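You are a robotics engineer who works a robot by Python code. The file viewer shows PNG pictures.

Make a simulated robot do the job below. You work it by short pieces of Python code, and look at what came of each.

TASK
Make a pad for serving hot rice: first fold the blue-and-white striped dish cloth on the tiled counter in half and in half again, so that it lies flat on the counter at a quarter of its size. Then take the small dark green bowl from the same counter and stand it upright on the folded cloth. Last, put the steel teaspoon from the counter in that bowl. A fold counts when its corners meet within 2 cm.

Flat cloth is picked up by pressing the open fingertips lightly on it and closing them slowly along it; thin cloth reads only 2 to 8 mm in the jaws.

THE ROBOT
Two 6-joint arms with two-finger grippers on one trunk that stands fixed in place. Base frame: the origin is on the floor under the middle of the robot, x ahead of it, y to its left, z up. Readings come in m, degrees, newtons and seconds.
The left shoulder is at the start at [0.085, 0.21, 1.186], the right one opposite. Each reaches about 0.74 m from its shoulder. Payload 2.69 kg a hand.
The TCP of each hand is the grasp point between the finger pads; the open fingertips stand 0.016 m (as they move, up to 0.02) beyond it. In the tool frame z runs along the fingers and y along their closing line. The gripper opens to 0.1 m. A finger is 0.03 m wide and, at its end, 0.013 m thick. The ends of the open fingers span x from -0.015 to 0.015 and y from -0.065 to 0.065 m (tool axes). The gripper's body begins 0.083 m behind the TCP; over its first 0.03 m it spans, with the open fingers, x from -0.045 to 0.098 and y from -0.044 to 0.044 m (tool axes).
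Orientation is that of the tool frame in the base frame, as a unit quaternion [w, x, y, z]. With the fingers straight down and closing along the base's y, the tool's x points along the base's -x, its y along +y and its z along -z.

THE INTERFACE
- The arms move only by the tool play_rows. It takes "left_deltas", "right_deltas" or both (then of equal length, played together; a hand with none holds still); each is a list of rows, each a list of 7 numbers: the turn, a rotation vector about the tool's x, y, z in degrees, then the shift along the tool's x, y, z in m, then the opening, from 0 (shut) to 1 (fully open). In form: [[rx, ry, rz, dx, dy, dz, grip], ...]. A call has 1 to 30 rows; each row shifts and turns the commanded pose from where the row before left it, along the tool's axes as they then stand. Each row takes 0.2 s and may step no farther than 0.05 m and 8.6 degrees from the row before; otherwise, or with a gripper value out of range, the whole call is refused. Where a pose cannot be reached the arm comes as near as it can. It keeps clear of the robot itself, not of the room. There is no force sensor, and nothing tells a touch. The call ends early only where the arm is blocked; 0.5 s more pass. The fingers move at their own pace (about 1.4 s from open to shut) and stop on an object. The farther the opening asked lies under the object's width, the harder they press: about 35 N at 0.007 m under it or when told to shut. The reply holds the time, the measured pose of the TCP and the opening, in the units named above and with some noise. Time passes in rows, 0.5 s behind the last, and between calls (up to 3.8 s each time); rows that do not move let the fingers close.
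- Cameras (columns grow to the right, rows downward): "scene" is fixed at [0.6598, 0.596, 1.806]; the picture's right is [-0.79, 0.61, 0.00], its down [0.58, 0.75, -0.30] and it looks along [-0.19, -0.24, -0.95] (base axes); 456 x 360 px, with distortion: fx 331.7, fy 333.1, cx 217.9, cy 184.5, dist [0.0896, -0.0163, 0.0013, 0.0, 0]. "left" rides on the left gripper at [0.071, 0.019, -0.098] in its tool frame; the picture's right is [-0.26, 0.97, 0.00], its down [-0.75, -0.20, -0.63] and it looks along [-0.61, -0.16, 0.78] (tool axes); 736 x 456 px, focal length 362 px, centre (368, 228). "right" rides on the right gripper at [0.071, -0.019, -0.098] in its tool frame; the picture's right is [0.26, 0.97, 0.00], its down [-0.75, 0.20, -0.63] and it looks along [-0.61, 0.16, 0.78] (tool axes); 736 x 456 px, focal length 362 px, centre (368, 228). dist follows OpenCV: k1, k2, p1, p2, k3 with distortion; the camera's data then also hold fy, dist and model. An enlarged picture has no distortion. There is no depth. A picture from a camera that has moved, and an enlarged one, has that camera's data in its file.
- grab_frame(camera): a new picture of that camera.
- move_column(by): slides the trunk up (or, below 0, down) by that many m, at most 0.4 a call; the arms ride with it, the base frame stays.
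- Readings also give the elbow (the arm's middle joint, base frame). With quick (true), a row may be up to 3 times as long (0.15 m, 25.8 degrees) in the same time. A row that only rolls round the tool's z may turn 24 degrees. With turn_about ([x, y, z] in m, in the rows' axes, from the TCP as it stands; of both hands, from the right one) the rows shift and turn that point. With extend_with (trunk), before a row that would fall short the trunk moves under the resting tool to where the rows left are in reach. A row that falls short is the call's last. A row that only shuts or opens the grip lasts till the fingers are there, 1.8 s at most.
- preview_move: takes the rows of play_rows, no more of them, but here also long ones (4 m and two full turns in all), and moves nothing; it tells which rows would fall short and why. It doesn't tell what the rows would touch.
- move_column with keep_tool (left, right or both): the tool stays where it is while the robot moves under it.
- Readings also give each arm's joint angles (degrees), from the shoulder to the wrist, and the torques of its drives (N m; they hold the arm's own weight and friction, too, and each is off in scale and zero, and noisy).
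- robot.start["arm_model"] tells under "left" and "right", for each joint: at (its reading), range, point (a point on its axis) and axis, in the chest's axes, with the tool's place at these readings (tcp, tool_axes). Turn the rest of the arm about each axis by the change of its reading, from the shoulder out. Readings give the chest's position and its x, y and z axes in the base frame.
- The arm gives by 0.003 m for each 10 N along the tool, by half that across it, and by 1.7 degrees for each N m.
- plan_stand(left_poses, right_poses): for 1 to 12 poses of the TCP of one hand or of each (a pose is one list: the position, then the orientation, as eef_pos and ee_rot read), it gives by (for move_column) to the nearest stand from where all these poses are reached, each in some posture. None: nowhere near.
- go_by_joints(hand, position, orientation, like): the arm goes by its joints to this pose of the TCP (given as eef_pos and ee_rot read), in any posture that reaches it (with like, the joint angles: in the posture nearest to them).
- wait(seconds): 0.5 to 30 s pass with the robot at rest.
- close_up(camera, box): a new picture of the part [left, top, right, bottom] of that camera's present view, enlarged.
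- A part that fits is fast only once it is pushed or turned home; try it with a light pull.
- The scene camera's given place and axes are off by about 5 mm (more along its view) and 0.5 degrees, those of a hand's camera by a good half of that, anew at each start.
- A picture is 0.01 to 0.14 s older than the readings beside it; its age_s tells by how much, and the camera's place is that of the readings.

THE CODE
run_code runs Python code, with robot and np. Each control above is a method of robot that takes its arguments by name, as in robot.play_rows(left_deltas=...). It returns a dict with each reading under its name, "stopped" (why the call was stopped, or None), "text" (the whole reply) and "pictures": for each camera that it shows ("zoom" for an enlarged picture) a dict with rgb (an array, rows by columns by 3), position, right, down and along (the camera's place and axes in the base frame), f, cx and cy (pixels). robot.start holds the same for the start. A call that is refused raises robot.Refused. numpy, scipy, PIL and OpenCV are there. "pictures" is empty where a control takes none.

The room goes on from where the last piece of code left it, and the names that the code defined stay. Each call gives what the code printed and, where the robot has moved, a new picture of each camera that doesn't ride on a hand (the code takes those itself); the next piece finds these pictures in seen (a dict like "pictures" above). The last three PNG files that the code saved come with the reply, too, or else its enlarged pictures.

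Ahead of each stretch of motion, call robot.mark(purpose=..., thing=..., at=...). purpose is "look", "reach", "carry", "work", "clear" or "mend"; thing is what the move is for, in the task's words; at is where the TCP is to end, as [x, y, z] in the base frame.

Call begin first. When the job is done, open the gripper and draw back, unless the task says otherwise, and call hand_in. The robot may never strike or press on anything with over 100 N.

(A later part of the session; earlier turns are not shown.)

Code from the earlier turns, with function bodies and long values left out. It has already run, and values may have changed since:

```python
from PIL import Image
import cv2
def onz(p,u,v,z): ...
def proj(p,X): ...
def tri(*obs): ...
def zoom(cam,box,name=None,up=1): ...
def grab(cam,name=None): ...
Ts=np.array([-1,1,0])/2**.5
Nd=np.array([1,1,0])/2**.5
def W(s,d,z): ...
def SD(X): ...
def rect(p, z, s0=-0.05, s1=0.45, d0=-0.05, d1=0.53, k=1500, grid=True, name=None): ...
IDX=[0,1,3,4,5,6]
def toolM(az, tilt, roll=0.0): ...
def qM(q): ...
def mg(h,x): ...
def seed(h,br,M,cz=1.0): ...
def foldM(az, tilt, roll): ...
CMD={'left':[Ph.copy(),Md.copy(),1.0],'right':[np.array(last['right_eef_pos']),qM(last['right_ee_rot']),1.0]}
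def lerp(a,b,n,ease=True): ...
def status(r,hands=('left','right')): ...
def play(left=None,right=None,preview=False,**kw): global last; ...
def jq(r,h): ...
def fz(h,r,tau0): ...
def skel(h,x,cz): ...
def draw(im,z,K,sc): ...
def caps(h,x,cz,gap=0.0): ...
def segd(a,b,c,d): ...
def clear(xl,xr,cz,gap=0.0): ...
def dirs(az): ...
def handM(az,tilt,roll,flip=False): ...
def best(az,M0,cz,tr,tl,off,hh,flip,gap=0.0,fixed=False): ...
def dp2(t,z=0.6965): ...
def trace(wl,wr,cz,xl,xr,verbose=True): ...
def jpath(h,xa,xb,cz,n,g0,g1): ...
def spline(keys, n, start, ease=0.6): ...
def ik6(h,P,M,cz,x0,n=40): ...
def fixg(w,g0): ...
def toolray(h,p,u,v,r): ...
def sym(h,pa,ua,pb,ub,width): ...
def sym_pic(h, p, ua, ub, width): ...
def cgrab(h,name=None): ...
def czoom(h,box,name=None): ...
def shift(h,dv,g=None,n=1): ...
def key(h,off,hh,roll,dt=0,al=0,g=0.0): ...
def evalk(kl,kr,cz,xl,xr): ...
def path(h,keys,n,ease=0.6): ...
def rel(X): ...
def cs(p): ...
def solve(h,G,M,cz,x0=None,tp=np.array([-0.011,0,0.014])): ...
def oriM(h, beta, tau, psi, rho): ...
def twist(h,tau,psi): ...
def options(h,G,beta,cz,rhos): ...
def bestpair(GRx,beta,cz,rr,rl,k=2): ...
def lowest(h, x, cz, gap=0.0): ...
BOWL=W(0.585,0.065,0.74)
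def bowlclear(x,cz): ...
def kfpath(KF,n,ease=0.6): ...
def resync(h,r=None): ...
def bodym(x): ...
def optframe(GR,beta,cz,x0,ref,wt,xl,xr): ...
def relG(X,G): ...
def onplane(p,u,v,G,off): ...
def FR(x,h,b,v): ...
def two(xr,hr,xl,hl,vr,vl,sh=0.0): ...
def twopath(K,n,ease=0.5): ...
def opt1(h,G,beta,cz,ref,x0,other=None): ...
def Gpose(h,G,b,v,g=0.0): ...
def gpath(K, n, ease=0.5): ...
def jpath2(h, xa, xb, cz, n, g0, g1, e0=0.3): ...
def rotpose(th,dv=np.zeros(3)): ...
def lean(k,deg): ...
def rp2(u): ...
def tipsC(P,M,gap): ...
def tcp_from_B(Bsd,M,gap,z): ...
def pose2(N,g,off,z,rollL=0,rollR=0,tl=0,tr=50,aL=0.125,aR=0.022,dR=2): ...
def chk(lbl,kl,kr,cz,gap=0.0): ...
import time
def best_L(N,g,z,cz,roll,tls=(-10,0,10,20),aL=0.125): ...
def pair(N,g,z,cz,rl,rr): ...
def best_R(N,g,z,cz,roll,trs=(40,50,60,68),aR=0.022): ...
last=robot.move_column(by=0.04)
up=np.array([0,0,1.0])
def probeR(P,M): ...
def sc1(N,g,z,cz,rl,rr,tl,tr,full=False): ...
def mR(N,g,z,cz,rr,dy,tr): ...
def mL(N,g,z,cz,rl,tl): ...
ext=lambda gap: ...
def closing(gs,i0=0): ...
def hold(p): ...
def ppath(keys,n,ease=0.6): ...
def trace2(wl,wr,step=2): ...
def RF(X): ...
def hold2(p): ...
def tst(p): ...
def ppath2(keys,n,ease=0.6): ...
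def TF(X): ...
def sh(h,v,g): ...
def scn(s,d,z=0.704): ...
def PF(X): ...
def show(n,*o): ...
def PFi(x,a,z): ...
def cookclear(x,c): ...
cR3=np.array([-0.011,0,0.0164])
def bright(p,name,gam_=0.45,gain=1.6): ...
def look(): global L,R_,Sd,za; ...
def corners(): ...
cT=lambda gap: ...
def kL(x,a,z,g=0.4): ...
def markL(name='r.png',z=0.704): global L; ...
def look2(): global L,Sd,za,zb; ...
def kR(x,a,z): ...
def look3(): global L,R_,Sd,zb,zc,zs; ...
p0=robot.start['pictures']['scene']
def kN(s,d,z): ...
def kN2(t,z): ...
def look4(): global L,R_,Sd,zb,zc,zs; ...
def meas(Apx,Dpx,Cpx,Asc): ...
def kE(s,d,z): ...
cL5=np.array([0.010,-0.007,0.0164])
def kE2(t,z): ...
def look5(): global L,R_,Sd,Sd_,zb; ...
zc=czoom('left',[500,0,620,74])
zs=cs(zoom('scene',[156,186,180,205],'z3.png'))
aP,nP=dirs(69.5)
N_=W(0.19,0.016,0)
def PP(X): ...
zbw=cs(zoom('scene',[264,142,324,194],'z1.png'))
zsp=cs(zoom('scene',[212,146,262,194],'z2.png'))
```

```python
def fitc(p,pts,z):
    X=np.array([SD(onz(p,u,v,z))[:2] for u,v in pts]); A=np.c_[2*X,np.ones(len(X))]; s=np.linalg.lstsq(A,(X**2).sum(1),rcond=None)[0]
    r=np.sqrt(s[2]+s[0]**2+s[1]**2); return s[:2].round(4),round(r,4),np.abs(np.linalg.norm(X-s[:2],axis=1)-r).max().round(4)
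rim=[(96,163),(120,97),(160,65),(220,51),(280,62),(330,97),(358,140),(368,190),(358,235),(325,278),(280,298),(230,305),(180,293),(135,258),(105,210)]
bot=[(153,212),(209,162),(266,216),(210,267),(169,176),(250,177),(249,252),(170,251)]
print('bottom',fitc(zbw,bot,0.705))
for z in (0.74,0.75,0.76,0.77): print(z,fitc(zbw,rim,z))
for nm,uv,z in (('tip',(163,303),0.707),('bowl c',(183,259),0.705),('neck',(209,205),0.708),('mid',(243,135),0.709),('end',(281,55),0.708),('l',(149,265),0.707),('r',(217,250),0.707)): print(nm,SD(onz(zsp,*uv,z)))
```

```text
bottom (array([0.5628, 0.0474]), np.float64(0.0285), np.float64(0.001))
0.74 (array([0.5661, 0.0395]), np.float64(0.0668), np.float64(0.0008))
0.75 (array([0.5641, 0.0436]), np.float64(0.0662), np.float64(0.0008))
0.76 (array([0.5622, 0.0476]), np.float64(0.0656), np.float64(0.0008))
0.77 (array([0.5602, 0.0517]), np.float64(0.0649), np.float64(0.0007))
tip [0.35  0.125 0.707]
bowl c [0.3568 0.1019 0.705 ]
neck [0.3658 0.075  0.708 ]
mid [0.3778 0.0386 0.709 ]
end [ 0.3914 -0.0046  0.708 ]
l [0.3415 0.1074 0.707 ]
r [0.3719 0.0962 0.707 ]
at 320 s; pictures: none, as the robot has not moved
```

```python
pn=grab('scene')
a_=p0['rgb'][135:200,210:330]; b_=pn['rgb'][135:200,210:330]
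Image.fromarray(cv2.resize(np.vstack([a_,b_]),None,fx=6,fy=6,interpolation=cv2.INTER_CUBIC)).save('z1.png')
BOWL=W(0.5625,0.0474,0.74); print(BOWL)
```

```text
[0.2218 0.4413 0.74  ]
at 320 s; pictures: z1.png
```

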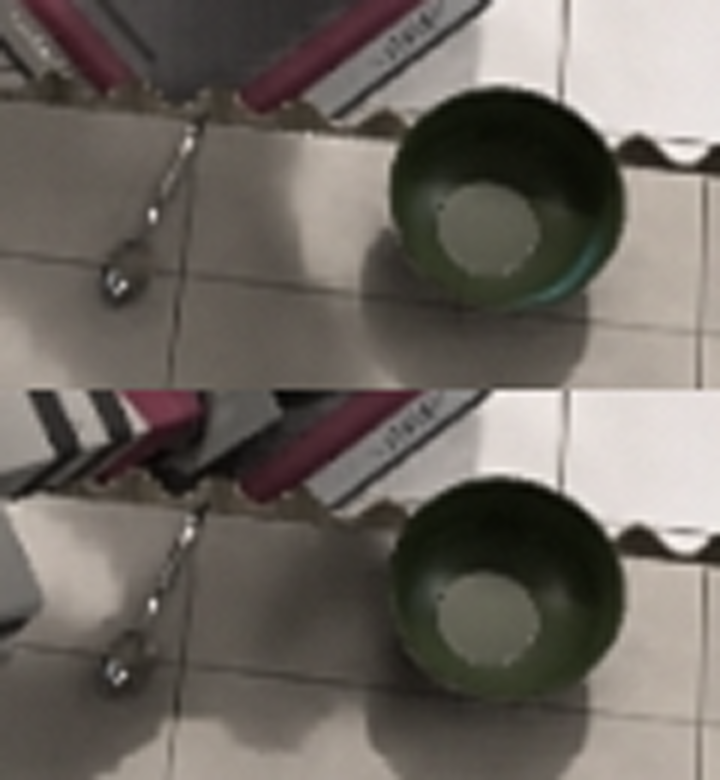

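```python
wl=[kE2(0.015,0.7095),kE2(0.020,0.7102),kE2(0.025,0.7102),kE2(0.030,0.7102),kE2(0.035,0.7105),kE2(0.041,0.713),kE2(0.047,0.719)]
kup=(W(0.285,0.14,0.742)-foldM(66,-8,-24)@cL5,foldM(66,-8,-24),0.05)
wl+=spline([kup],5,wl[-1],0.3)
wr=[kN2(0.010,0.7092),kN2(0.0102,0.7078),kN2(0.0104,0.7072),kN2(0.0105,0.7072),kN2(0.0105,0.709),kN2(0.0105,0.715),kN2(0.009,0.725)]
wr+=spline([(W(0.15,-0.005,0.755)-toolM(90,50)@cR3,toolM(90,50),0.05)],5,wr[-1],0.3)
trace2(wl,wr,3)
pr=play(left=wl,right=wr,preview=True)
if 'every row' in pr['text']:
    robot.mark(purpose='clear',thing='blue-and-white striped dish cloth',at=wl[-1][0].tolist())
    r=play(left=wl,right=wr)
    L=cgrab('left','l.png'); zs=cs(zoom('scene',[156,186,180,205],'z3.png'))
    Sd=zoom('scene',[134,138,210,210]); Sd_=cs(Sd); rect(Sd_,0.709,0.02,0.28,-0.01,0.24,3600,name='c.png')
```

```text
2 [  30   19   89   32 -108 -101] m7 b28 [  48  -12   31 -131   69  -90] m11 b3.2 e0.0000 0.080 f1-f1
5 [  28   21   93   35 -109 -100] m6 b30 [  48  -12   34 -132   71  -88] m11 b3.0 e0.0000 0.086 f1-f1
8 [  24   25  101   41 -107  -97] m8 b33 [  43  -11   48 -135   78  -81] m12 b2.8 e0.0000 0.115 f1-f1
11 [ 18  32 109  49 -99 -95] m16 b38 [  38   -8   62 -135   84  -74] m15 b3.6 e0.0000 0.158 f1-f1
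every row is in reach
t 322.8 stopped None chest 1.0697
left SD [0.2853 0.1313 0.7605] meas-cmd mm [-2.6  0.7 -0.5] rot [ 0.4  0.1 -0.2] gap 0.0048
    q [17.6, 32.0, 0.0, 108.7, 48.5, -99.4, -94.4] tau [9.1, 5.8, 0.26, 4.12, -0.38, 0.53, -0.04]
right SD [ 0.144  -0.0112  0.7732] meas-cmd mm [-0.2 -3.1 -0.8] rot [-0.2 -0.2  0. ] gap 0.0049
    q [37.9, -8.1, 0.0, 61.8, -135.2, 83.7, -74.3] tau [11.25, -1.97, -0.87, 4.78, 1.28, -0.35, 0.03]
at 323 s; pictures: scene, l.png, z3.png, c.png
```

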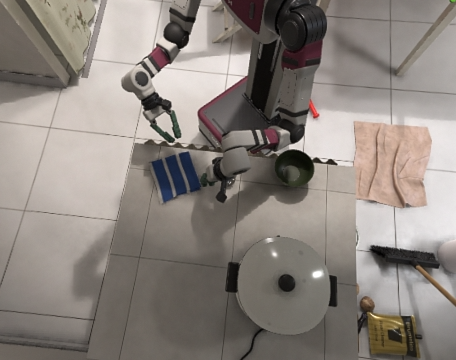

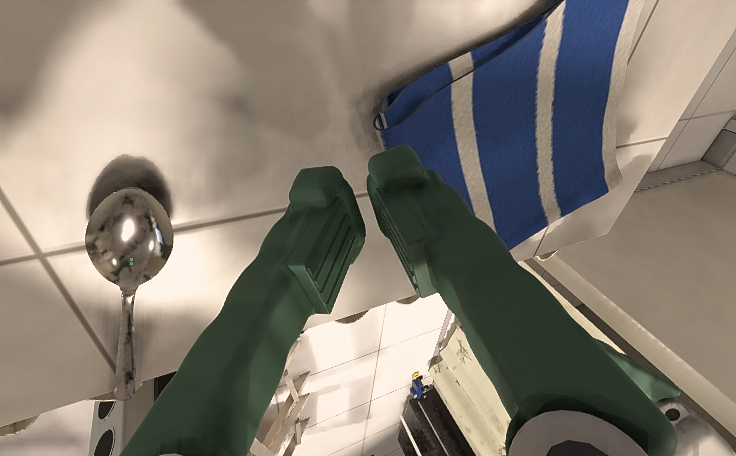

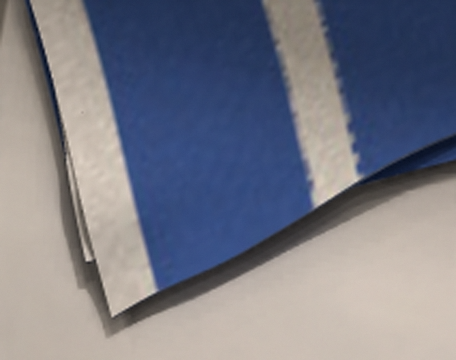

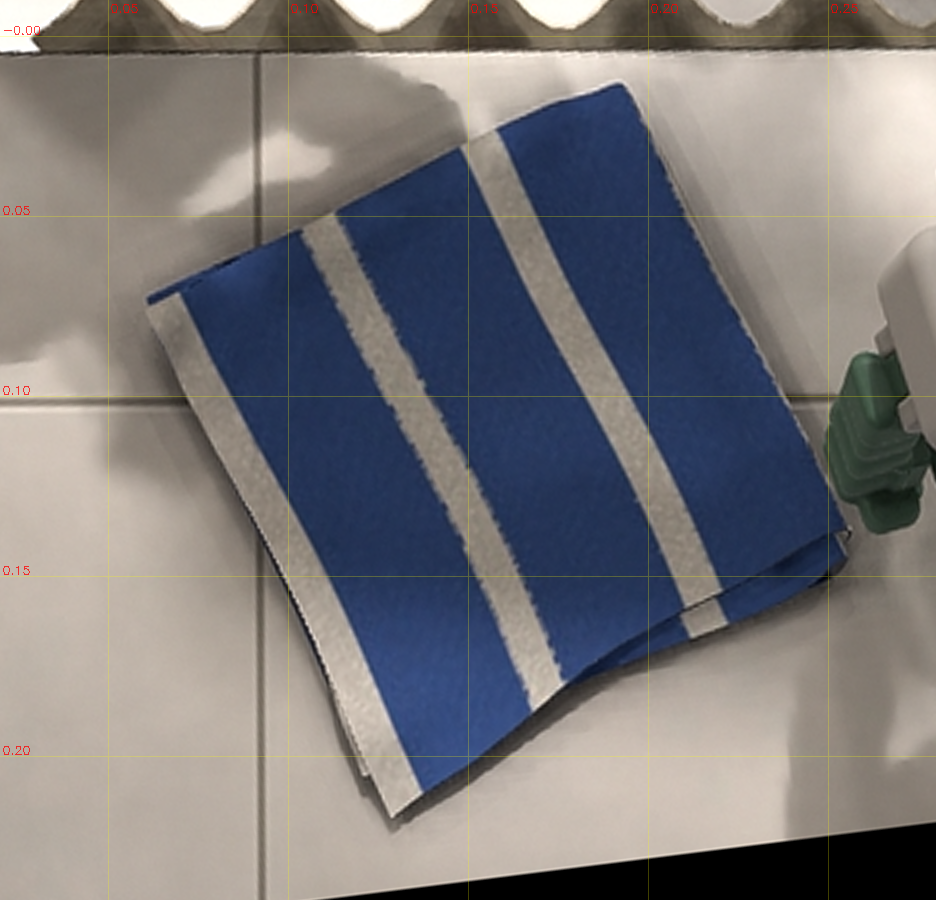

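```python
zc=czoom('left',[485,0,585,62]); bright(zc,'z1.png',0.5,2.2)
zsp2=czoom('left',[40,140,220,420],'z2.png')
```

```text
at 323 s; pictures: z1.png, z2.png
```

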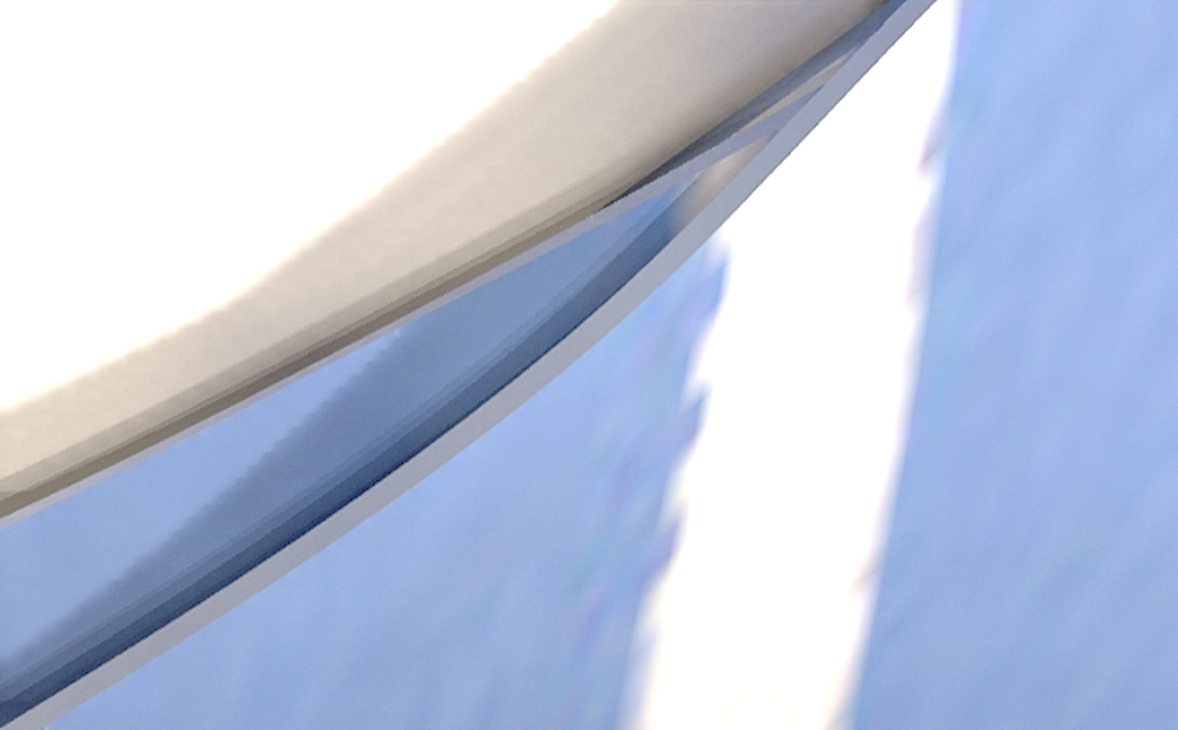

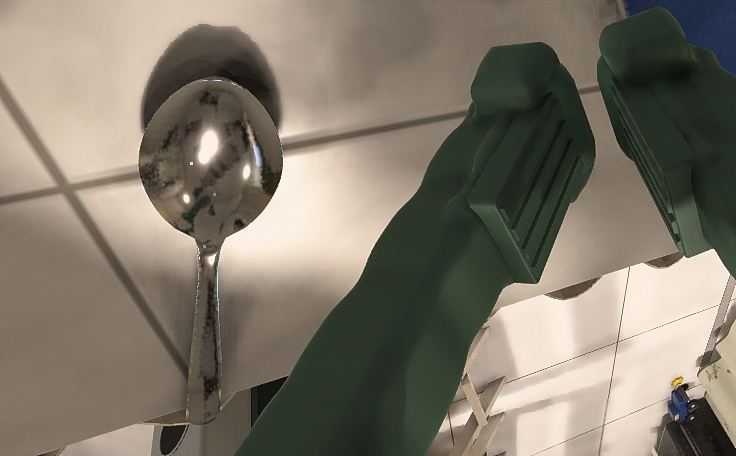

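```python
aP,nP=dirs(73)
for nm,l,z in (('D low',(600,209),0.700),('D low',(885,3),0.700),('D stripe in',(790,92),0.7013),('B in',(700,175),0.707)): print(nm,PP(onz(zc,l[0]/1.6,l[1]/1.6,z)))
X,e=tri((zc,715/1.6,235/1.6),(zs,361,181)); print('A in',PP(X),e)
print('A',PP(onz(zs,113,318,0.707)),'B',PP(onz(zs,87,262,0.706)),'free edge lower',PP(onz(zs,45,70,0.703)))
for nm,l,s_ in (('tip',(211,77),(163,303)),('neck',(208,246),(209,205)),('end',(202,424),(281,55)),('L side',(139,165),(217,250)),('R side',(283,155),(149,265))):
    X,e=tri((zsp2,*l),(zsp,*s_)); print(nm,SD(X),e)
```

```text
D low [-0.0923  0.1396  0.7   ]
D low [-0.1062  0.1405  0.7   ]
D stripe in [-0.1004  0.1403  0.7013]
B in [-0.0907  0.143   0.707 ]
A in [-0.0889  0.1406  0.7095] [0.0014, 0.0014]
A [-0.1484  0.1486  0.707 ] B [-0.1499  0.1344  0.706 ] free edge lower [-0.1454  0.0885  0.703 ]
tip [0.3521 0.1267 0.7068] [0.0027, 0.0027]
neck [0.368  0.0745 0.7032] [0.0024, 0.0024]
end [ 0.3935 -0.0063  0.702 ] [0.0021, 0.0021]
L side [0.3757 0.0948 0.6925] [0.0049, 0.0049]
R side [0.3428 0.1114 0.7176] [0.0013, 0.0013]
at 323 s; pictures: none, as the robot has not moved
```

```python
t0=time.time()
BC=W(0.5625,0.0474,0.70); PADC=W(0.160,0.112,0.707)
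def bowlpose(C,az,tl,ro,dz=0.0,rg=0.0635,hg=0.050):
    M=foldM(az,tl,ro); e=dirs(az)[1]*(1 if ro<0 else -1)
    return C+e*rg+up*(hg+dz),M
def qual(P,M,c,x0=None):
    x,e,ps=ik6('left',P,M,c,seed('left',-1,M) if x0 is None else x0,30)
    if e>5e-4: return None
    m=min(mg('left',x),x[2]-15,(bodym(x)+1)*2)
    es=SD(ps[2])
    if es[1]>-0.09: m=min(m,(es[2]-0.80)*300)
    return round(m),x
for c in (1.13,1.19,1.25,1.31):
  for ro in (-22,22):
    for tl in (-15,0,15):
        pk=[];pl=[]
        for az in range(-60,181,20):
            a_=qual(*bowlpose(BC,az,tl,ro),c); b_=qual(*bowlpose(BC,az,tl,ro,0.05),c)
            if a_ and b_ and min(a_[0],b_[0])>2: pk.append((az,min(a_[0],b_[0])))
            a_=qual(*bowlpose(PADC,az,tl,ro),c)
            if a_ and a_[0]>2: pl.append((az,a_[0]))
        if pk or pl: print(c,ro,tl,'pick',pk,'place',pl)
print(time.time()-t0)
```

```text
1.13 -22 -15 pick [(-20, 6)] place [(20, 8), (40, 14), (60, 17), (80, 19), (100, 8)]
1.13 -22 0 pick [(-60, 4), (-40, 14), (-20, 16), (0, 5)] place [(20, 18), (40, 19), (60, 18), (80, 9), (180, 5)]
1.13 -22 15 pick [(-60, 16), (-40, 31), (-20, 28), (0, 14)] place [(-20, 11), (20, 24), (40, 26), (60, 6)]
1.13 22 -15 pick [(100, 5), (120, 16), (140, 31), (160, 34), (180, 16)] place [(160, 28), (180, 27)]
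1.13 22 0 pick [(120, 4), (140, 14), (160, 28), (180, 32)] place [(0, 5), (180, 20)]
1.13 22 15 pick [(160, 6), (180, 18)] place []
1.19 -22 -15 pick [(-20, 6), (0, 4), (40, 6), (60, 18), (80, 7), (100, 4), (120, 7), (140, 8)] place [(40, 25), (60, 27), (80, 27), (100, 6)]
1.19 -22 0 pick [(-60, 4), (-40, 14), (-20, 20), (0, 5), (40, 14), (60, 6), (80, 4), (100, 8), (120, 7), (140, 5)] place [(20, 13), (40, 30), (60, 26), (80, 6)]
1.19 -22 15 pick [(-60, 16), (-40, 29), (-20, 28), (0, 14), (40, 7), (60, 6), (80, 9), (100, 10)] place [(20, 18), (40, 24), (60, 4)]
1.19 22 -15 pick [(100, 5), (120, 16), (140, 29), (160, 43), (180, 30)] place [(180, 38)]
1.19 22 0 pick [(-60, 7), (-40, 5), (120, 4), (140, 14), (160, 26), (180, 38)] place []
1.19 22 15 pick [(-60, 7), (-40, 8), (40, 5), (160, 6), (180, 18)] place []
1.25 -22 -15 pick [(-60, 3), (-40, 6), (-20, 11), (0, 14), (60, 17), (80, 21), (100, 16), (120, 16), (140, 14)] place [(60, 36), (80, 26), (100, 7)]
1.25 -22 0 pick [(-60, 10), (-40, 17), (-20, 26), (0, 12), (40, 4), (60, 20), (80, 16), (100, 17), (120, 15)] place [(40, 30), (60, 24), (80, 7)]
1.25 -22 15 pick [(-60, 18), (-40, 29), (-20, 35), (0, 17), (40, 13), (60, 17), (80, 17), (100, 11), (180, 5)] place [(20, 11), (40, 23), (60, 6)]
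1.25 22 -15 pick [(100, 10), (120, 18), (140, 29), (160, 41), (180, 40)] place []
1.25 22 0 pick [(-60, 15), (20, 7), (40, 4), (100, 5), (120, 10), (140, 17), (160, 26), (180, 38)] place []
1.25 22 15 pick [(-60, 16), (-40, 14), (40, 6), (60, 10), (80, 4), (120, 3), (140, 6), (160, 11), (180, 18)] place []
1.31 -22 -15 pick [(80, 27), (100, 25), (120, 23), (140, 11)] place [(80, 29), (100, 11)]
1.31 -22 0 pick [(20, 4), (60, 18), (80, 25), (100, 24), (120, 12)] place [(60, 27), (80, 11)]
1.31 -22 15 pick [(0, 24), (20, 5), (60, 25), (80, 24), (100, 9), (180, 7)] place [(40, 26), (60, 10)]
1.31 22 -15 pick [(20, 11), (40, 9), (60, 11), (180, 24)] place []
1.31 22 0 pick [(-60, 12), (20, 9), (40, 18), (60, 15), (80, 15), (100, 11)] place []
1.31 22 15 pick [(-60, 23), (-40, 11), (40, 6), (60, 22), (80, 19), (100, 17)] place []
6.284465074539185
at 323 s; pictures: none, as the robot has not moved
```

```python
xl0=jq(last,'left'); resync('left'); resync('right')
def follow(keys,c,x0,n=8,show_=True):
    x=np.array(x0); worst=[]; out=[]
    for a_,b_ in zip(keys[:-1],keys[1:]):
        for k in lerp(a_,b_,n,False):
            x,e,ps=ik6('left',k[0],k[1],c,x,60); worst.append((-e,mg('left',x),bodym(x),cookclear(x,c),SD(ps[2])[2]))
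        out.append(x.round(0).astype(int).tolist())
    return out,np.min(worst,axis=0).round(3).tolist(),x
for c in (1.19,1.22,1.25):
  for az,tl in ((62,-12),(62,0),(70,-8),(52,-5)):
    k0=(CMD['left'][0]+up*(c-1.0697),CMD['left'][1],0.3)
    ks=[k0,(*bowlpose(BC,az,tl,-22,0.06),0.3),(*bowlpose(BC,az,tl,-22),0.3),(*bowlpose(BC,az,tl,-22,0.05),0.3),(*bowlpose(PADC,60,tl,-22,0.04),0.3),(*bowlpose(PADC,60,tl,-22),0.3)]
    o,w,_=follow(ks,c,xl0); print(c,az,tl,o[1],o[-1],w)
SPG=W(0.3705,0.061,0.701)
for c in (1.19,1.22,1.25,1.31):
    print('spoon',c,[(tl,(lambda q:None if q is None else (q[0],q[1].round(0).astype(int).tolist()))(qual(SPG-toolM(27.5,tl)@np.array([-0.011,0,0.017]),toolM(27.5,tl),c))) for tl in (10,20,30)])
```

```text
1.19 62 -12 [-41, 66, 101, 94, -46, -142] [22, 13, 81, 34, -87, -116] [-0.0, 11.289, 20.242, 0.113, 0.935]
1.19 62 0 [-48, 60, 110, 68, -35, -124] [18, 6, 87, 16, -84, -114] [-0.0, 2.011, 11.872, 0.121, 0.918]
1.19 70 -8 [-47, 63, 109, 79, -37, -124] [20, 11, 83, 28, -86, -115] [-0.0, 2.788, 17.55, 0.12, 0.928]
1.19 52 -5 [-42, 65, 102, 88, -44, -147] [19, 9, 85, 23, -85, -115] [-0.0, 10.235, 15.458, 0.112, 0.926]
1.22 62 -12 [-36, 58, 94, 89, -51, -146] [22, 12, 73, 33, -81, -120] [-0.0, 18.79, 19.437, 0.114, 0.961]
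1.22 62 0 [-43, 53, 104, 67, -39, -130] [18, 5, 80, 16, -77, -116] [-0.0, 11.302, 11.334, 0.121, 0.945]
1.22 70 -8 [-42, 55, 102, 77, -42, -129] [21, 10, 76, 28, -80, -119] [-0.0, 12.28, 16.8, 0.121, 0.954]
1.22 52 -5 [-36, 58, 96, 84, -49, -151] [20, 8, 78, 23, -79, -118] [-0.0, 18.348, 14.773, 0.113, 0.953]
1.25 62 -12 [-31, 52, 87, 86, -54, -150] [24, 11, 63, 34, -74, -124] [-0.0, 21.096, 19.155, 0.115, 0.987]
1.25 62 0 [-38, 48, 97, 67, -41, -137] [19, 5, 71, 16, -70, -118] [-0.0, 17.75, 11.209, 0.123, 0.972]
1.25 70 -8 [-37, 49, 95, 76, -45, -135] [22, 9, 67, 28, -73, -122] [-0.0, 18.775, 16.528, 0.122, 0.98]
1.25 52 -5 [-31, 52, 88, 82, -51, -156] [21, 8, 69, 23, -72, -120] [-0.0, 15.977, 14.543, 0.114, 0.98]
spoon 1.19 [(10, (19, [1, 7, 98, 3, -91, -151])), (20, (5, [-5, 2, 102, -7, -80, -153])), (30, (-8, [-10, -2, 103, -15, -65, -154]))]
spoon 1.22 [(10, (17, [2, 7, 91, 2, -83, -152])), (20, (5, [-4, 2, 94, -7, -72, -152])), (30, (-7, [-10, -2, 95, -16, -58, -151]))]
spoon 1.25 [(10, (17, [2, 6, 82, 1, -76, -152])), (20, (5, [-4, 2, 86, -7, -65, -151])), (30, (-5, [-9, -2, 86, -17, -51, -148]))]
spoon 1.31 [(10, (19, [7, 6, 62, 1, -59, -151])), (20, (9, [1, 3, 65, -9, -49, -147])), (30, (1, [-4, 0, 64, -23, -35, -138]))]
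at 323 s; pictures: none, as the robot has not moved
```

```python
robot.mark(purpose='reach',thing='small dark green bowl',at=bowlpose(BC,62,-10,-22)[0].tolist())
last=robot.move_column(by=0.14); resync('left'); resync('right'); cz=last['chest position'][2]; status(last)
Pg,Mg=bowlpose(BC,62,-10,-22)
kh=(Pg-Mg[:,2]*0.05,Mg,0.4)
mid=(0.45*CMD['left'][0]+0.55*kh[0]+Nd*0.02+up*0.005,Mg,0.3)
wl=spline([mid,kh],16,CMD['left'],0.7)
wr=spline([(W(0.0,-0.13,0.93),toolM(55,50),0.5)],16,CMD['right'],0.7)
trace2(wl,wr,4)
x=jq(last,'left'); o=[]
for k in wl:
    x,e,_=ik6('left',k[0],k[1],cz,x,60); o.append((-e,mg('left',x),bodym(x),cookclear(x,cz)))
o=np.min(o,axis=0); print(o)
pr=play(left=wl,right=wr,preview=True)
```

```text
t 325.0 stopped None chest 1.2115
left SD [0.2838 0.1318 0.8991] meas-cmd mm [0. 0. 0.] rot [0. 0. 0.] gap 0.0048
    q [17.8, 31.8, 0.0, 108.3, 48.4, -99.3, -94.6] tau [9.7, 5.98, 0.31, 4.11, -0.43, 0.36, 0.07]
right SD [ 0.143  -0.0096  0.9116] meas-cmd mm [0. 0. 0.] rot [0. 0. 0.] gap 0.0049
    q [37.8, -8.0, 0.0, 61.6, -135.1, 83.6, -74.6] tau [11.19, -2.87, -0.81, 5.51, 1.15, -0.15, 0.12]
3 [  6  45 113  61 -90 -97] m25 b47 [  33   -5   71 -135   85  -69] m18 b5.5 e0.0000 0.239 f1-f-1
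7 [ -18   65  114   77  -65 -107] m30 b60 [  27    2   83 -133   84  -59] m25 b10.1 e0.0000 0.314 up-up
11 [ -41   75  110   92  -42 -127] m25 b64 [  22   10   92 -130   81  -49] m33 b16.7 e0.0000 0.313 up-up
15 [ -48   75  103  103  -38 -146] m18 b61 [  20   15   96 -129   78  -43] m35 b21.1 e0.0000 0.313 up-up
[-0.     16.9486 39.0535  0.0899]
every row is in reach
at 325 s; pictures: scene
```

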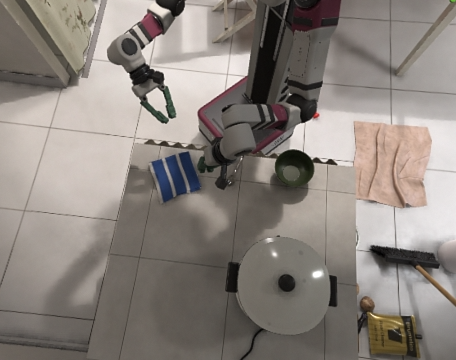

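```python
K=skel('left',x,cz); print('elbow',K['el'].round(3),proj(cs(grab('scene')),K['el']).round(0),'wrist',K['w'].round(3))
if 'every row' in pr['text']:
    robot.mark(purpose='reach',thing='small dark green bowl',at=Pg.tolist())
    r=play(left=wl,right=wr)
    L=cgrab('left','l.png'); bright(L,'z1.png',0.6,1.4)
```

```text
elbow [-0.041  0.478  1.171] [438.  44.] wrist [0.103 0.554 0.983]
t 328.7 stopped None chest 1.2114
left SD [0.6447 0.03   0.7971] meas-cmd mm [-2.2 -0.3  1.4] rot [-0.1  0.2 -0.2] gap 0.04
    q [-49.4, 75.4, 0.0, 103.5, 103.9, -36.3, -145.7] tau [-0.84, 7.8, 0.25, 0.37, -0.32, 0.04, 0.07]
right SD [ 0.0013 -0.1296  0.9321] meas-cmd mm [-0.7  1.2  2.1] rot [0.2 0.1 0.4] gap 0.0504
    q [19.8, 14.9, 0.0, 95.8, -128.3, 78.2, -42.7] tau [9.19, 1.59, -0.9, 4.62, 1.1, -0.77, 0.06]
at 329 s; pictures: scene, l.png, z1.png
```

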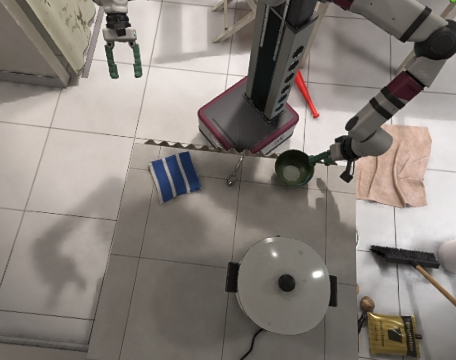

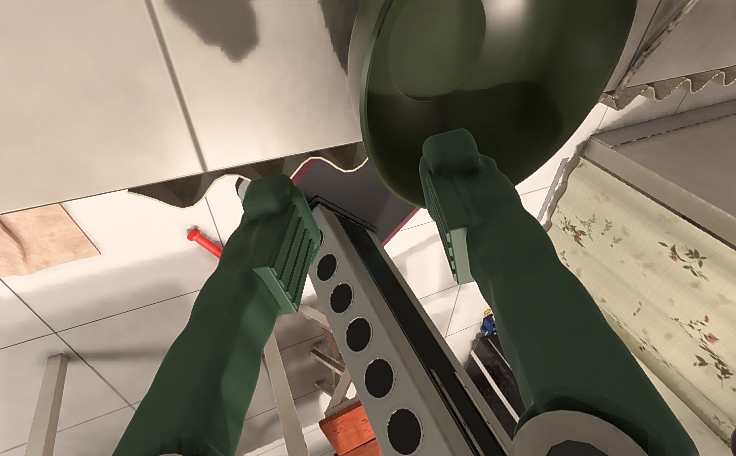

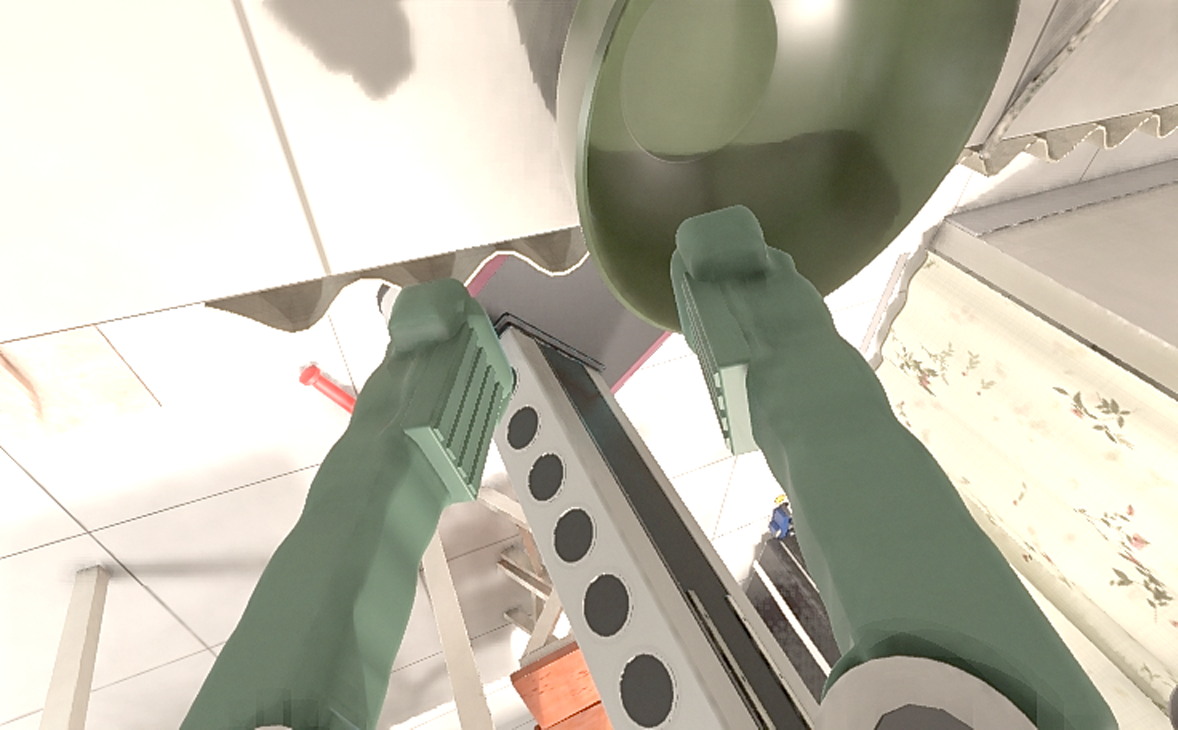

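```python
rimL=[(u/1.6,v/1.6) for u,v in [(617,0),(595,60),(580,130),(577,190),(585,245),(607,290),(640,320),(675,332),(825,296),(880,255),(940,185),(985,115),(1010,50),(1018,0)]]
botL=[(u/1.6,v/1.6) for u,v in [(655,0),(630,45),(622,100),(640,145),(680,161),(730,140),(765,95),(777,40),(770,0)]]
for z in (0.755,0.758,0.761,0.764): print(z,'L',fitc(L,rimL,z),'scene',fitc(zbw,rim,z))
for z in (0.703,0.706,0.709): print(z,'L',fitc(L,botL,z),'scene',fitc(zbw,bot,z))
# outer wall: each silhouette ray bounds the radius at every height
def bound(C):
    o=[]
    for z in (0.755,0.75,0.745,0.74,0.735,0.73,0.72,0.71):
        o.append((z,round(min(np.linalg.norm(SD(onz(L,u/1.6,v/1.6,z))[:2]-C) for u,v in [(577,0),(567,30),(560,60),(556,85),(556,110),(559,140),(565,170),(572,200),(580,225)]),4)))
    return o
print(bound(fitc(L,rimL,0.759)[0]))
```

```text
0.755 L (array([0.5589, 0.0508]), np.float64(0.0703), np.float64(0.0016)) scene (array([0.5631, 0.0456]), np.float64(0.0659), np.float64(0.0008))
0.758 L (array([0.5619, 0.0522]), np.float64(0.0686), np.float64(0.0015)) scene (array([0.5626, 0.0468]), np.float64(0.0657), np.float64(0.0008))
0.761 L (array([0.5649, 0.0536]), np.float64(0.0669), np.float64(0.0015)) scene (array([0.562, 0.048]), np.float64(0.0655), np.float64(0.0007))
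0.764 L (array([0.5679, 0.0551]), np.float64(0.0651), np.float64(0.0014)) scene (array([0.5614, 0.0492]), np.float64(0.0653), np.float64(0.0007))
0.703 L (array([0.5617, 0.0524]), np.float64(0.0298), np.float64(0.0003)) scene (array([0.5632, 0.0466]), np.float64(0.0286), np.float64(0.001))
0.706 L (array([0.5637, 0.0534]), np.float64(0.0292), np.float64(0.0003)) scene (array([0.5626, 0.0478]), np.float64(0.0285), np.float64(0.001))
0.709 L (array([0.5658, 0.0543]), np.float64(0.0287), np.float64(0.0003)) scene (array([0.5621, 0.0489]), np.float64(0.0284), np.float64(0.001))
[(0.755, np.float64(0.0672)), (0.75, np.float64(0.0659)), (0.745, np.float64(0.0648)), (0.74, np.float64(0.0635)), (0.735, np.float64(0.062)), (0.73, np.float64(0.0605)), (0.72, np.float64(0.0574)), (0.71, np.float64(0.053))]
at 329 s; pictures: none, as the robot has not moved
```

```python
resync('left'); BC=W(0.5655,0.0535,0.702)
Pg,Mg=bowlpose(BC,62,-10,-22)
wl=lerp(tuple(CMD['left']),(Pg,Mg,0.28),6,True)
pr=play(left=wl,preview=True)
if 'every row' in pr['text']:
    r=play(left=wl); L=cgrab('left','l0.png')
    r=play(left=[(Pg,Mg,0.0)]); tauG=np.array(r['left_joint torques'])[IDX]
    L=cgrab('left','l.png'); zb1=cs(zoom('scene',[264,142,334,194],'z1.png'))
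```

```text
every row is in reach
t 330.2 stopped None chest 1.2114
left SD [0.6242 0.0356 0.7512] meas-cmd mm [ 1.9 -0.9 -0.8] rot [ 0.3 -0.4  0.3] gap 0.0283
    q [-37.9, 60.5, 0.0, 97.1, 88.3, -48.2, -142.8] tau [-1.45, 8.3, 0.35, 1.32, -0.36, 0.25, 0.07]
t 331.6 stopped None chest 1.2114
left SD [0.6244 0.0357 0.7516] meas-cmd mm [ 1.8 -0.7 -0.4] rot [ 0.3 -0.4  0.3] gap 0.0044
    q [-37.9, 60.6, 0.0, 97.2, 88.4, -48.2, -142.7] tau [-0.94, 8.02, 0.28, 1.19, -0.26, 0.16, 0.0]
at 332 s; pictures: scene, l0.png, l.png, z1.png
```

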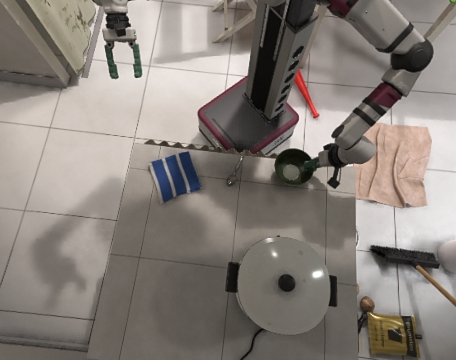

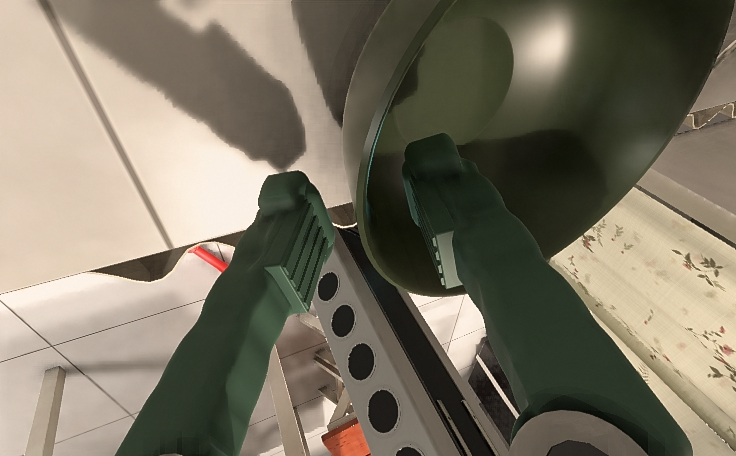

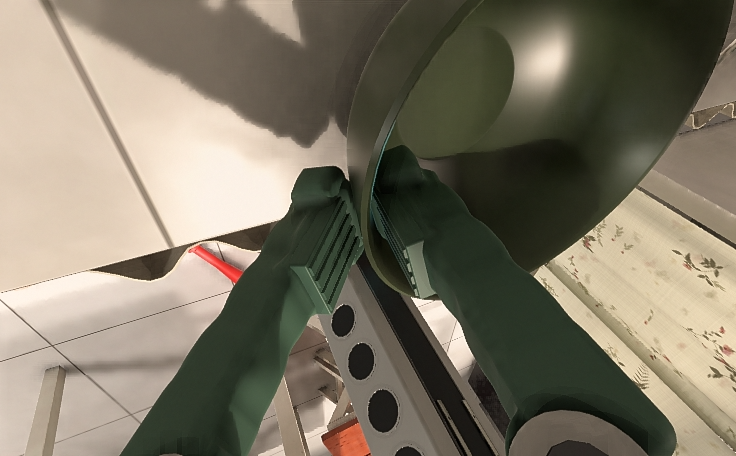

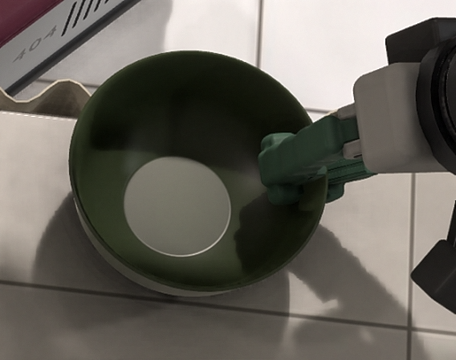

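```python
robot.mark(purpose='carry',thing='small dark green bowl',at=bowlpose(PADC,60,-10,-22)[0].tolist())
k1=(Pg+up*0.03+Nd*0.012-Ts*0.012,Mg,0.0)
wl=spline([(Pg+up*0.015+Nd*0.002,Mg,0.0),k1],5,CMD['left'],0.6)
r=play(left=wl); print('fz',fz('left',r,tauG))
L=cgrab('left','l.png'); zb1=cs(zoom('scene',[256,138,326,192],'z1.png'))
```

```text
t 332.9 stopped None chest 1.2114
left SD [0.6138 0.0504 0.7822] meas-cmd mm [2.7 2.2 0.2] rot [ 0.3 -0.4  0.3] gap 0.0044
    q [-39.7, 67.7, 0.0, 102.0, 91.7, -45.8, -137.7] tau [-0.19, 8.28, 0.23, 0.9, -0.18, 0.25, -0.02]
fz -1.958535888689746
at 333 s; pictures: scene, l.png, z1.png
```

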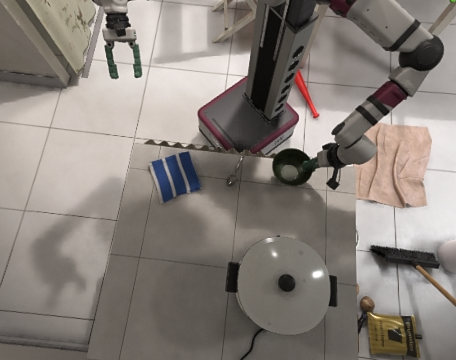

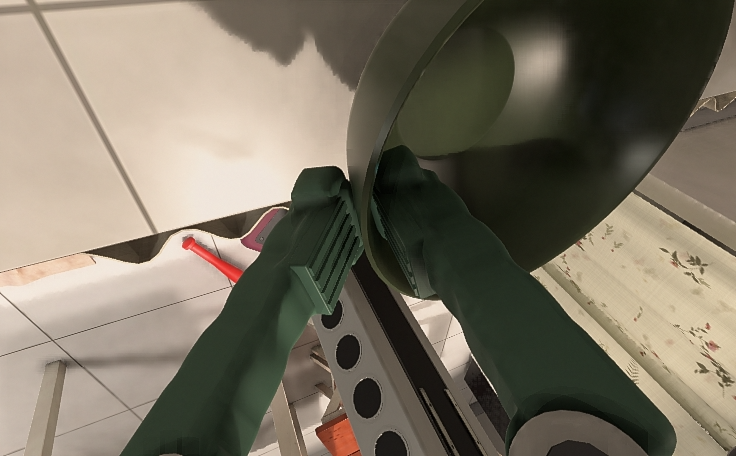

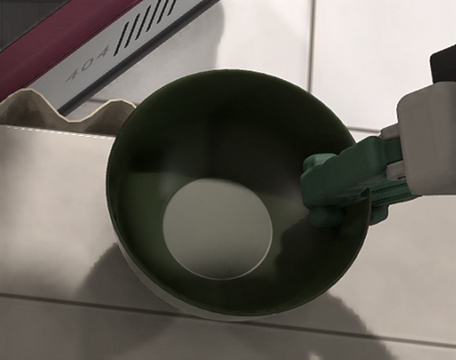

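```python
from scipy.optimize import least_squares
rimS=[(106,185),(120,130),(160,88),(220,69),(280,80),(325,108),(352,140),(371,200),(360,250),(325,290),(280,310),(235,315),(180,303),(135,262),(112,220)]
botS=[(163,226),(215,178),(273,232),(220,280),(178,192),(256,194),(258,265),(180,264)]
print('scene rim',fitc(zb1,rimS,0.792),'bot',fitc(zb1,botS,0.7365))
print('before rim',fitc(zbw,rim,0.761),'bot',fitc(zbw,bot,0.7055))
zl=czoom('left',[330,0,736,310]); bright(zl,'z1.png',0.55,1.8)
```

```text
scene rim (array([0.5489, 0.0591]), np.float64(0.0651), np.float64(0.0015)) bot (array([0.5505, 0.0588]), np.float64(0.0283), np.float64(0.0004))
before rim (array([0.562, 0.048]), np.float64(0.0655), np.float64(0.0007)) bot (array([0.5627, 0.0476]), np.float64(0.0285), np.float64(0.001))
at 333 s; pictures: z1.png
```

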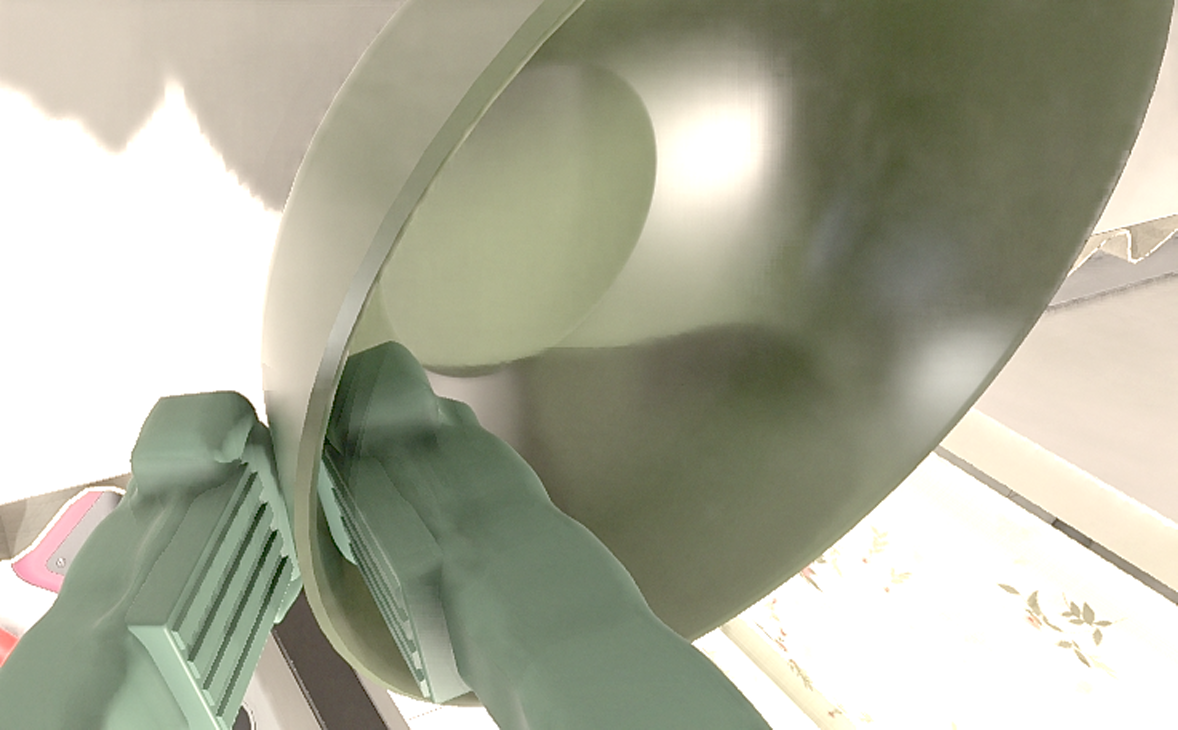

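```python
resync('left'); Mc=CMD['left'][1]
Pt=W(0.2228,0.1024,0.758)
keys=[(W(0.56,0.075,0.803),Mc,0.0),(W(0.42,0.10,0.812),Mc,0.0),(W(0.27,0.103,0.802),Mc,0.0),(Pt+up*0.02+Ts*0.002,Mc,0.0)]
wl=spline(keys,22,CMD['left'],0.75)
wl+=[(Pt+up*z,Mc,0.0) for z in (0.014,0.009,0.005,0.002,0.0)]
x=jq(last,'left'); o=[]
for k in wl:
    x,e,_=ik6('left',k[0],k[1],cz,x,60); o.append((-e,mg('left',x),bodym(x),cookclear(x,cz),clear(x,jq(last,'right'),cz)[0]))
o=np.min(o,axis=0); print(o)
pr=play(left=wl,preview=True)
if 'every row' in pr['text'] and o[3]>0.04 and o[4]>0.05:
    robot.mark(purpose='carry',thing='small dark green bowl',at=Pt.tolist())
    r=play(left=wl); L=cgrab('left','l.png')
    Sd=zoom('scene',[134,138,214,210]); Sd_=cs(Sd); rect(Sd_,0.707,0.02,0.30,-0.01,0.24,3400,name='c.png')
```

```text
[-0.     23.3345 19.288   0.0979  0.276 ]
every row is in reach
t 338.7 stopped None chest 1.2114
left SD [0.2232 0.1027 0.7586] meas-cmd mm [-0.1  0.4  0.6] rot [-0.3 -0.  -0. ] gap 0.0044
    q [21.7, 12.1, 0.0, 76.3, 31.2, -81.9, -116.9] tau [11.08, 2.48, 0.21, 5.05, -0.47, 0.38, 0.03]
at 339 s; pictures: scene, l.png, c.png
```

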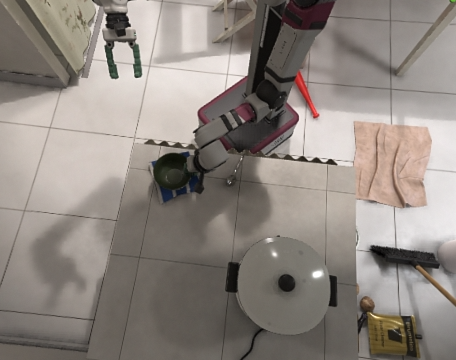

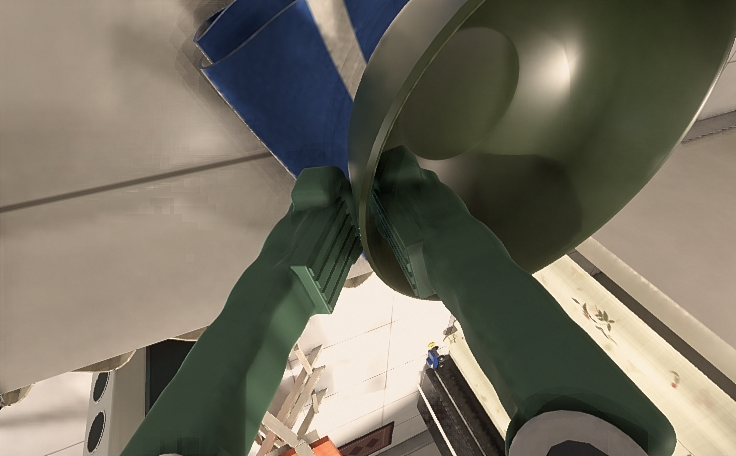

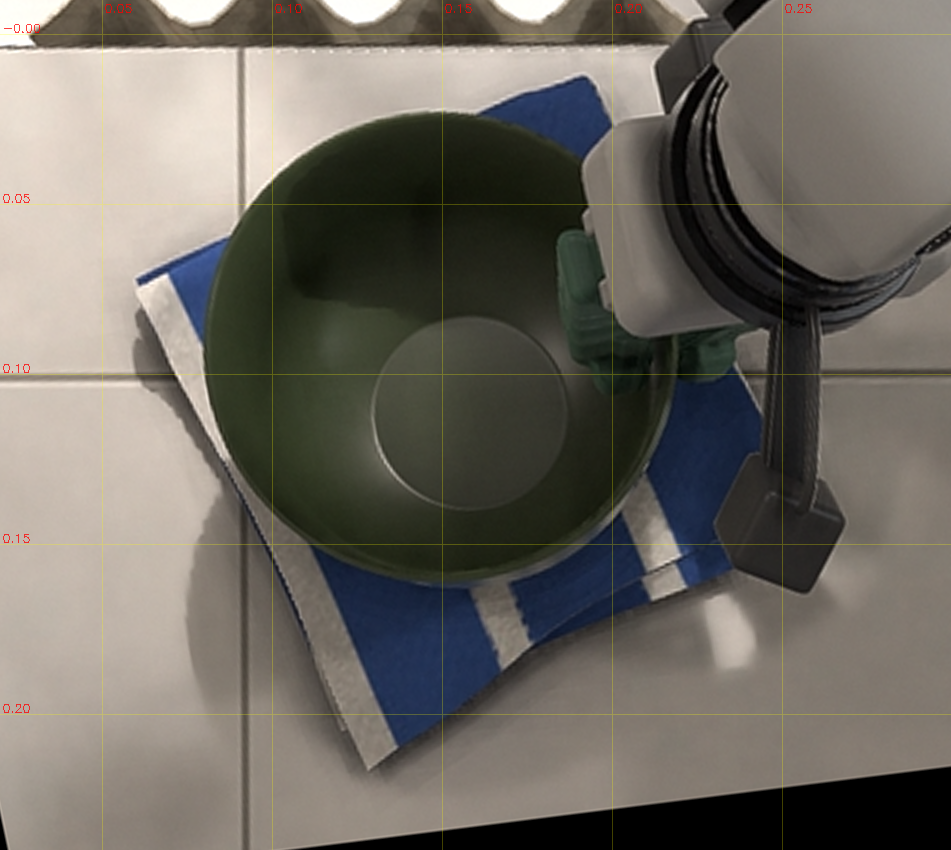

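```python
BP=W(0.162,0.115,0.0)   # bowl centre on the pad (left-hand frame)
cS=np.array([-0.011,0,0.0150]); TL=17
hd,_=dirs(27.5); NECK=W(0.3685,0.078,0.702); SPG=NECK-hd*0.028
MS=toolM(27.5,TL); xl0=jq(last,'left')
def placeS(az,th=36,dz=0.0):
    M=toolM(az,TL-th); a,_=dirs(az); t=np.radians(th)
    tip=BP+a*0.026+up*(0.7155+dz); G=tip-a*(0.082*np.cos(t)+0.004*np.sin(t))+up*(0.082*np.sin(t)-0.004*np.cos(t))
    return G-M@cS,M
xp,e,_=ik6('left',SPG-MS@cS,MS,cz,np.array([-2,4,94,-3,-78,-152.]),60); print('pick',xp.round(0),e,bodym(xp))
for az in (40,60,80,100,120,140,160):
    ks=[(SPG-MS@cS,MS,0),(SPG-MS@cS+up*0.10,MS,0),(*placeS(az,36,0.08),0),(*placeS(az),0)]
    o,w,_=follow(ks,cz,xp); print(az,o[0],o[-1],w)
```

```text
pick [  -5.    3.   98.   -5.  -78. -153.] 6.018681024788183e-07 1.9491719807549774
40 [-2, 5, 119, -3, -102, -153] [53, 6, 28, 23, -91, -133] [-0.028, -1.776, 2.055, 0.234, 0.923]
60 [-2, 5, 119, -3, -102, -153] [53, 7, 28, 27, -87, -115] [-0.019, -0.429, 2.055, 0.234, 0.923]
80 [-2, 5, 119, -3, -102, -153] [53, 8, 26, 30, -79, -98] [-0.007, 1.179, 2.055, 0.226, 0.923]
100 [-2, 5, 119, -3, -102, -153] [48, 7, 35, 29, -77, -77] [-0.0, 3.102, 2.055, 0.219, 0.923]
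120 [-2, 5, 119, -3, -102, -153] [43, 6, 46, 24, -76, -55] [-0.0, 4.74, 2.055, 0.216, 0.923]
140 [-2, 5, 119, -3, -102, -153] [40, 4, 51, 17, -73, -33] [-0.0, 6.492, 2.055, 0.211, 0.923]
160 [-2, 5, 119, -3, -102, -153] [38, 2, 53, 9, -70, -12] [-0.0, 8.394, 2.055, 0.206, 0.923]
at 339 s; pictures: none, as the robot has not moved
```

```python
P_,M_=CMD['left'][0],CMD['left'][1]
robot.mark(purpose='clear',thing='small dark green bowl',at=(P_-M_[:,2]*0.05).tolist())
r=play(left=[(P_,M_,0.26)])
L=cgrab('left','l0.png')
kh=(SPG-MS@cS+up*0.035,MS,0.28)
k1=(P_-M_[:,2]*0.025,M_,0.26); k2=(P_-M_[:,2]*0.05+Ts*0.006,M_,0.26)
m_=lerp(k2,kh,2,False)[0]
wl=spline([k1,k2,(m_[0]+up*0.022,m_[1],0.27),kh],18,CMD['left'],0.55)
wl=[(k[0],k[1],0.26) for k in wl]
x=jq(last,'left'); o=[]
for k in wl:
    x,e,_=ik6('left',k[0],k[1],cz,x,60); o.append((-e,mg('left',x),bodym(x),cookclear(x,cz)))
o=np.min(o,axis=0); print(o)
pr=play(left=wl,preview=True)
def markS(gap):
    global L
    L=cgrab('left','l.png'); im=rect(L,0.704,0.31,0.45,-0.02,0.14,5000)
    P2=np.array(last['left_eef_pos']); M2=qM(last['left_ee_rot'])
    for y in (-gap/2,0,gap/2):
        for xx in (0,0.022):
            s,d,z=SD(P2+M2@(cS+[xx,y,0])); cv2.circle(im,(int((s-0.31)*5000),int((d+0.02)*5000)),5,(255,0,0),2)
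    Image.fromarray(im).save('r.png')
if 'every row' in pr['text']:
    robot.mark(purpose='reach',thing='steel teaspoon',at=(SPG-MS@cS).tolist())
    r=play(left=wl); markS(0.026)
    Sd=zoom('scene',[134,138,214,210]); Sd_=cs(Sd); rect(Sd_,0.707,0.02,0.30,-0.01,0.24,3400,name='c.png')
```

```text
t 339.5 stopped None chest 1.2114
left SD [0.2229 0.1028 0.7597] meas-cmd mm [0.2 0.3 1.7] rot [-0.3 -0.  -0. ] gap 0.0261
    q [21.8, 12.1, 0.0, 76.4, 31.2, -82.0, -116.8] tau [9.76, 3.41, 0.25, 4.76, -0.4, 0.33, -0.01]
[-0.     15.2904  2.4395  0.1808]
every row is in reach
t 343.5 stopped None chest 1.2114
left SD [0.3747 0.0561 0.7564] meas-cmd mm [-0.5 -1.   1.8] rot [-0.4  0.2 -0.3] gap 0.0261
    q [-4.8, 2.9, 0.0, 106.4, -4.5, -86.4, -153.4] tau [4.94, 1.59, 0.23, 4.59, -0.9, 0.39, 0.05]
at 344 s; pictures: scene, l.png, r.png, c.png
```

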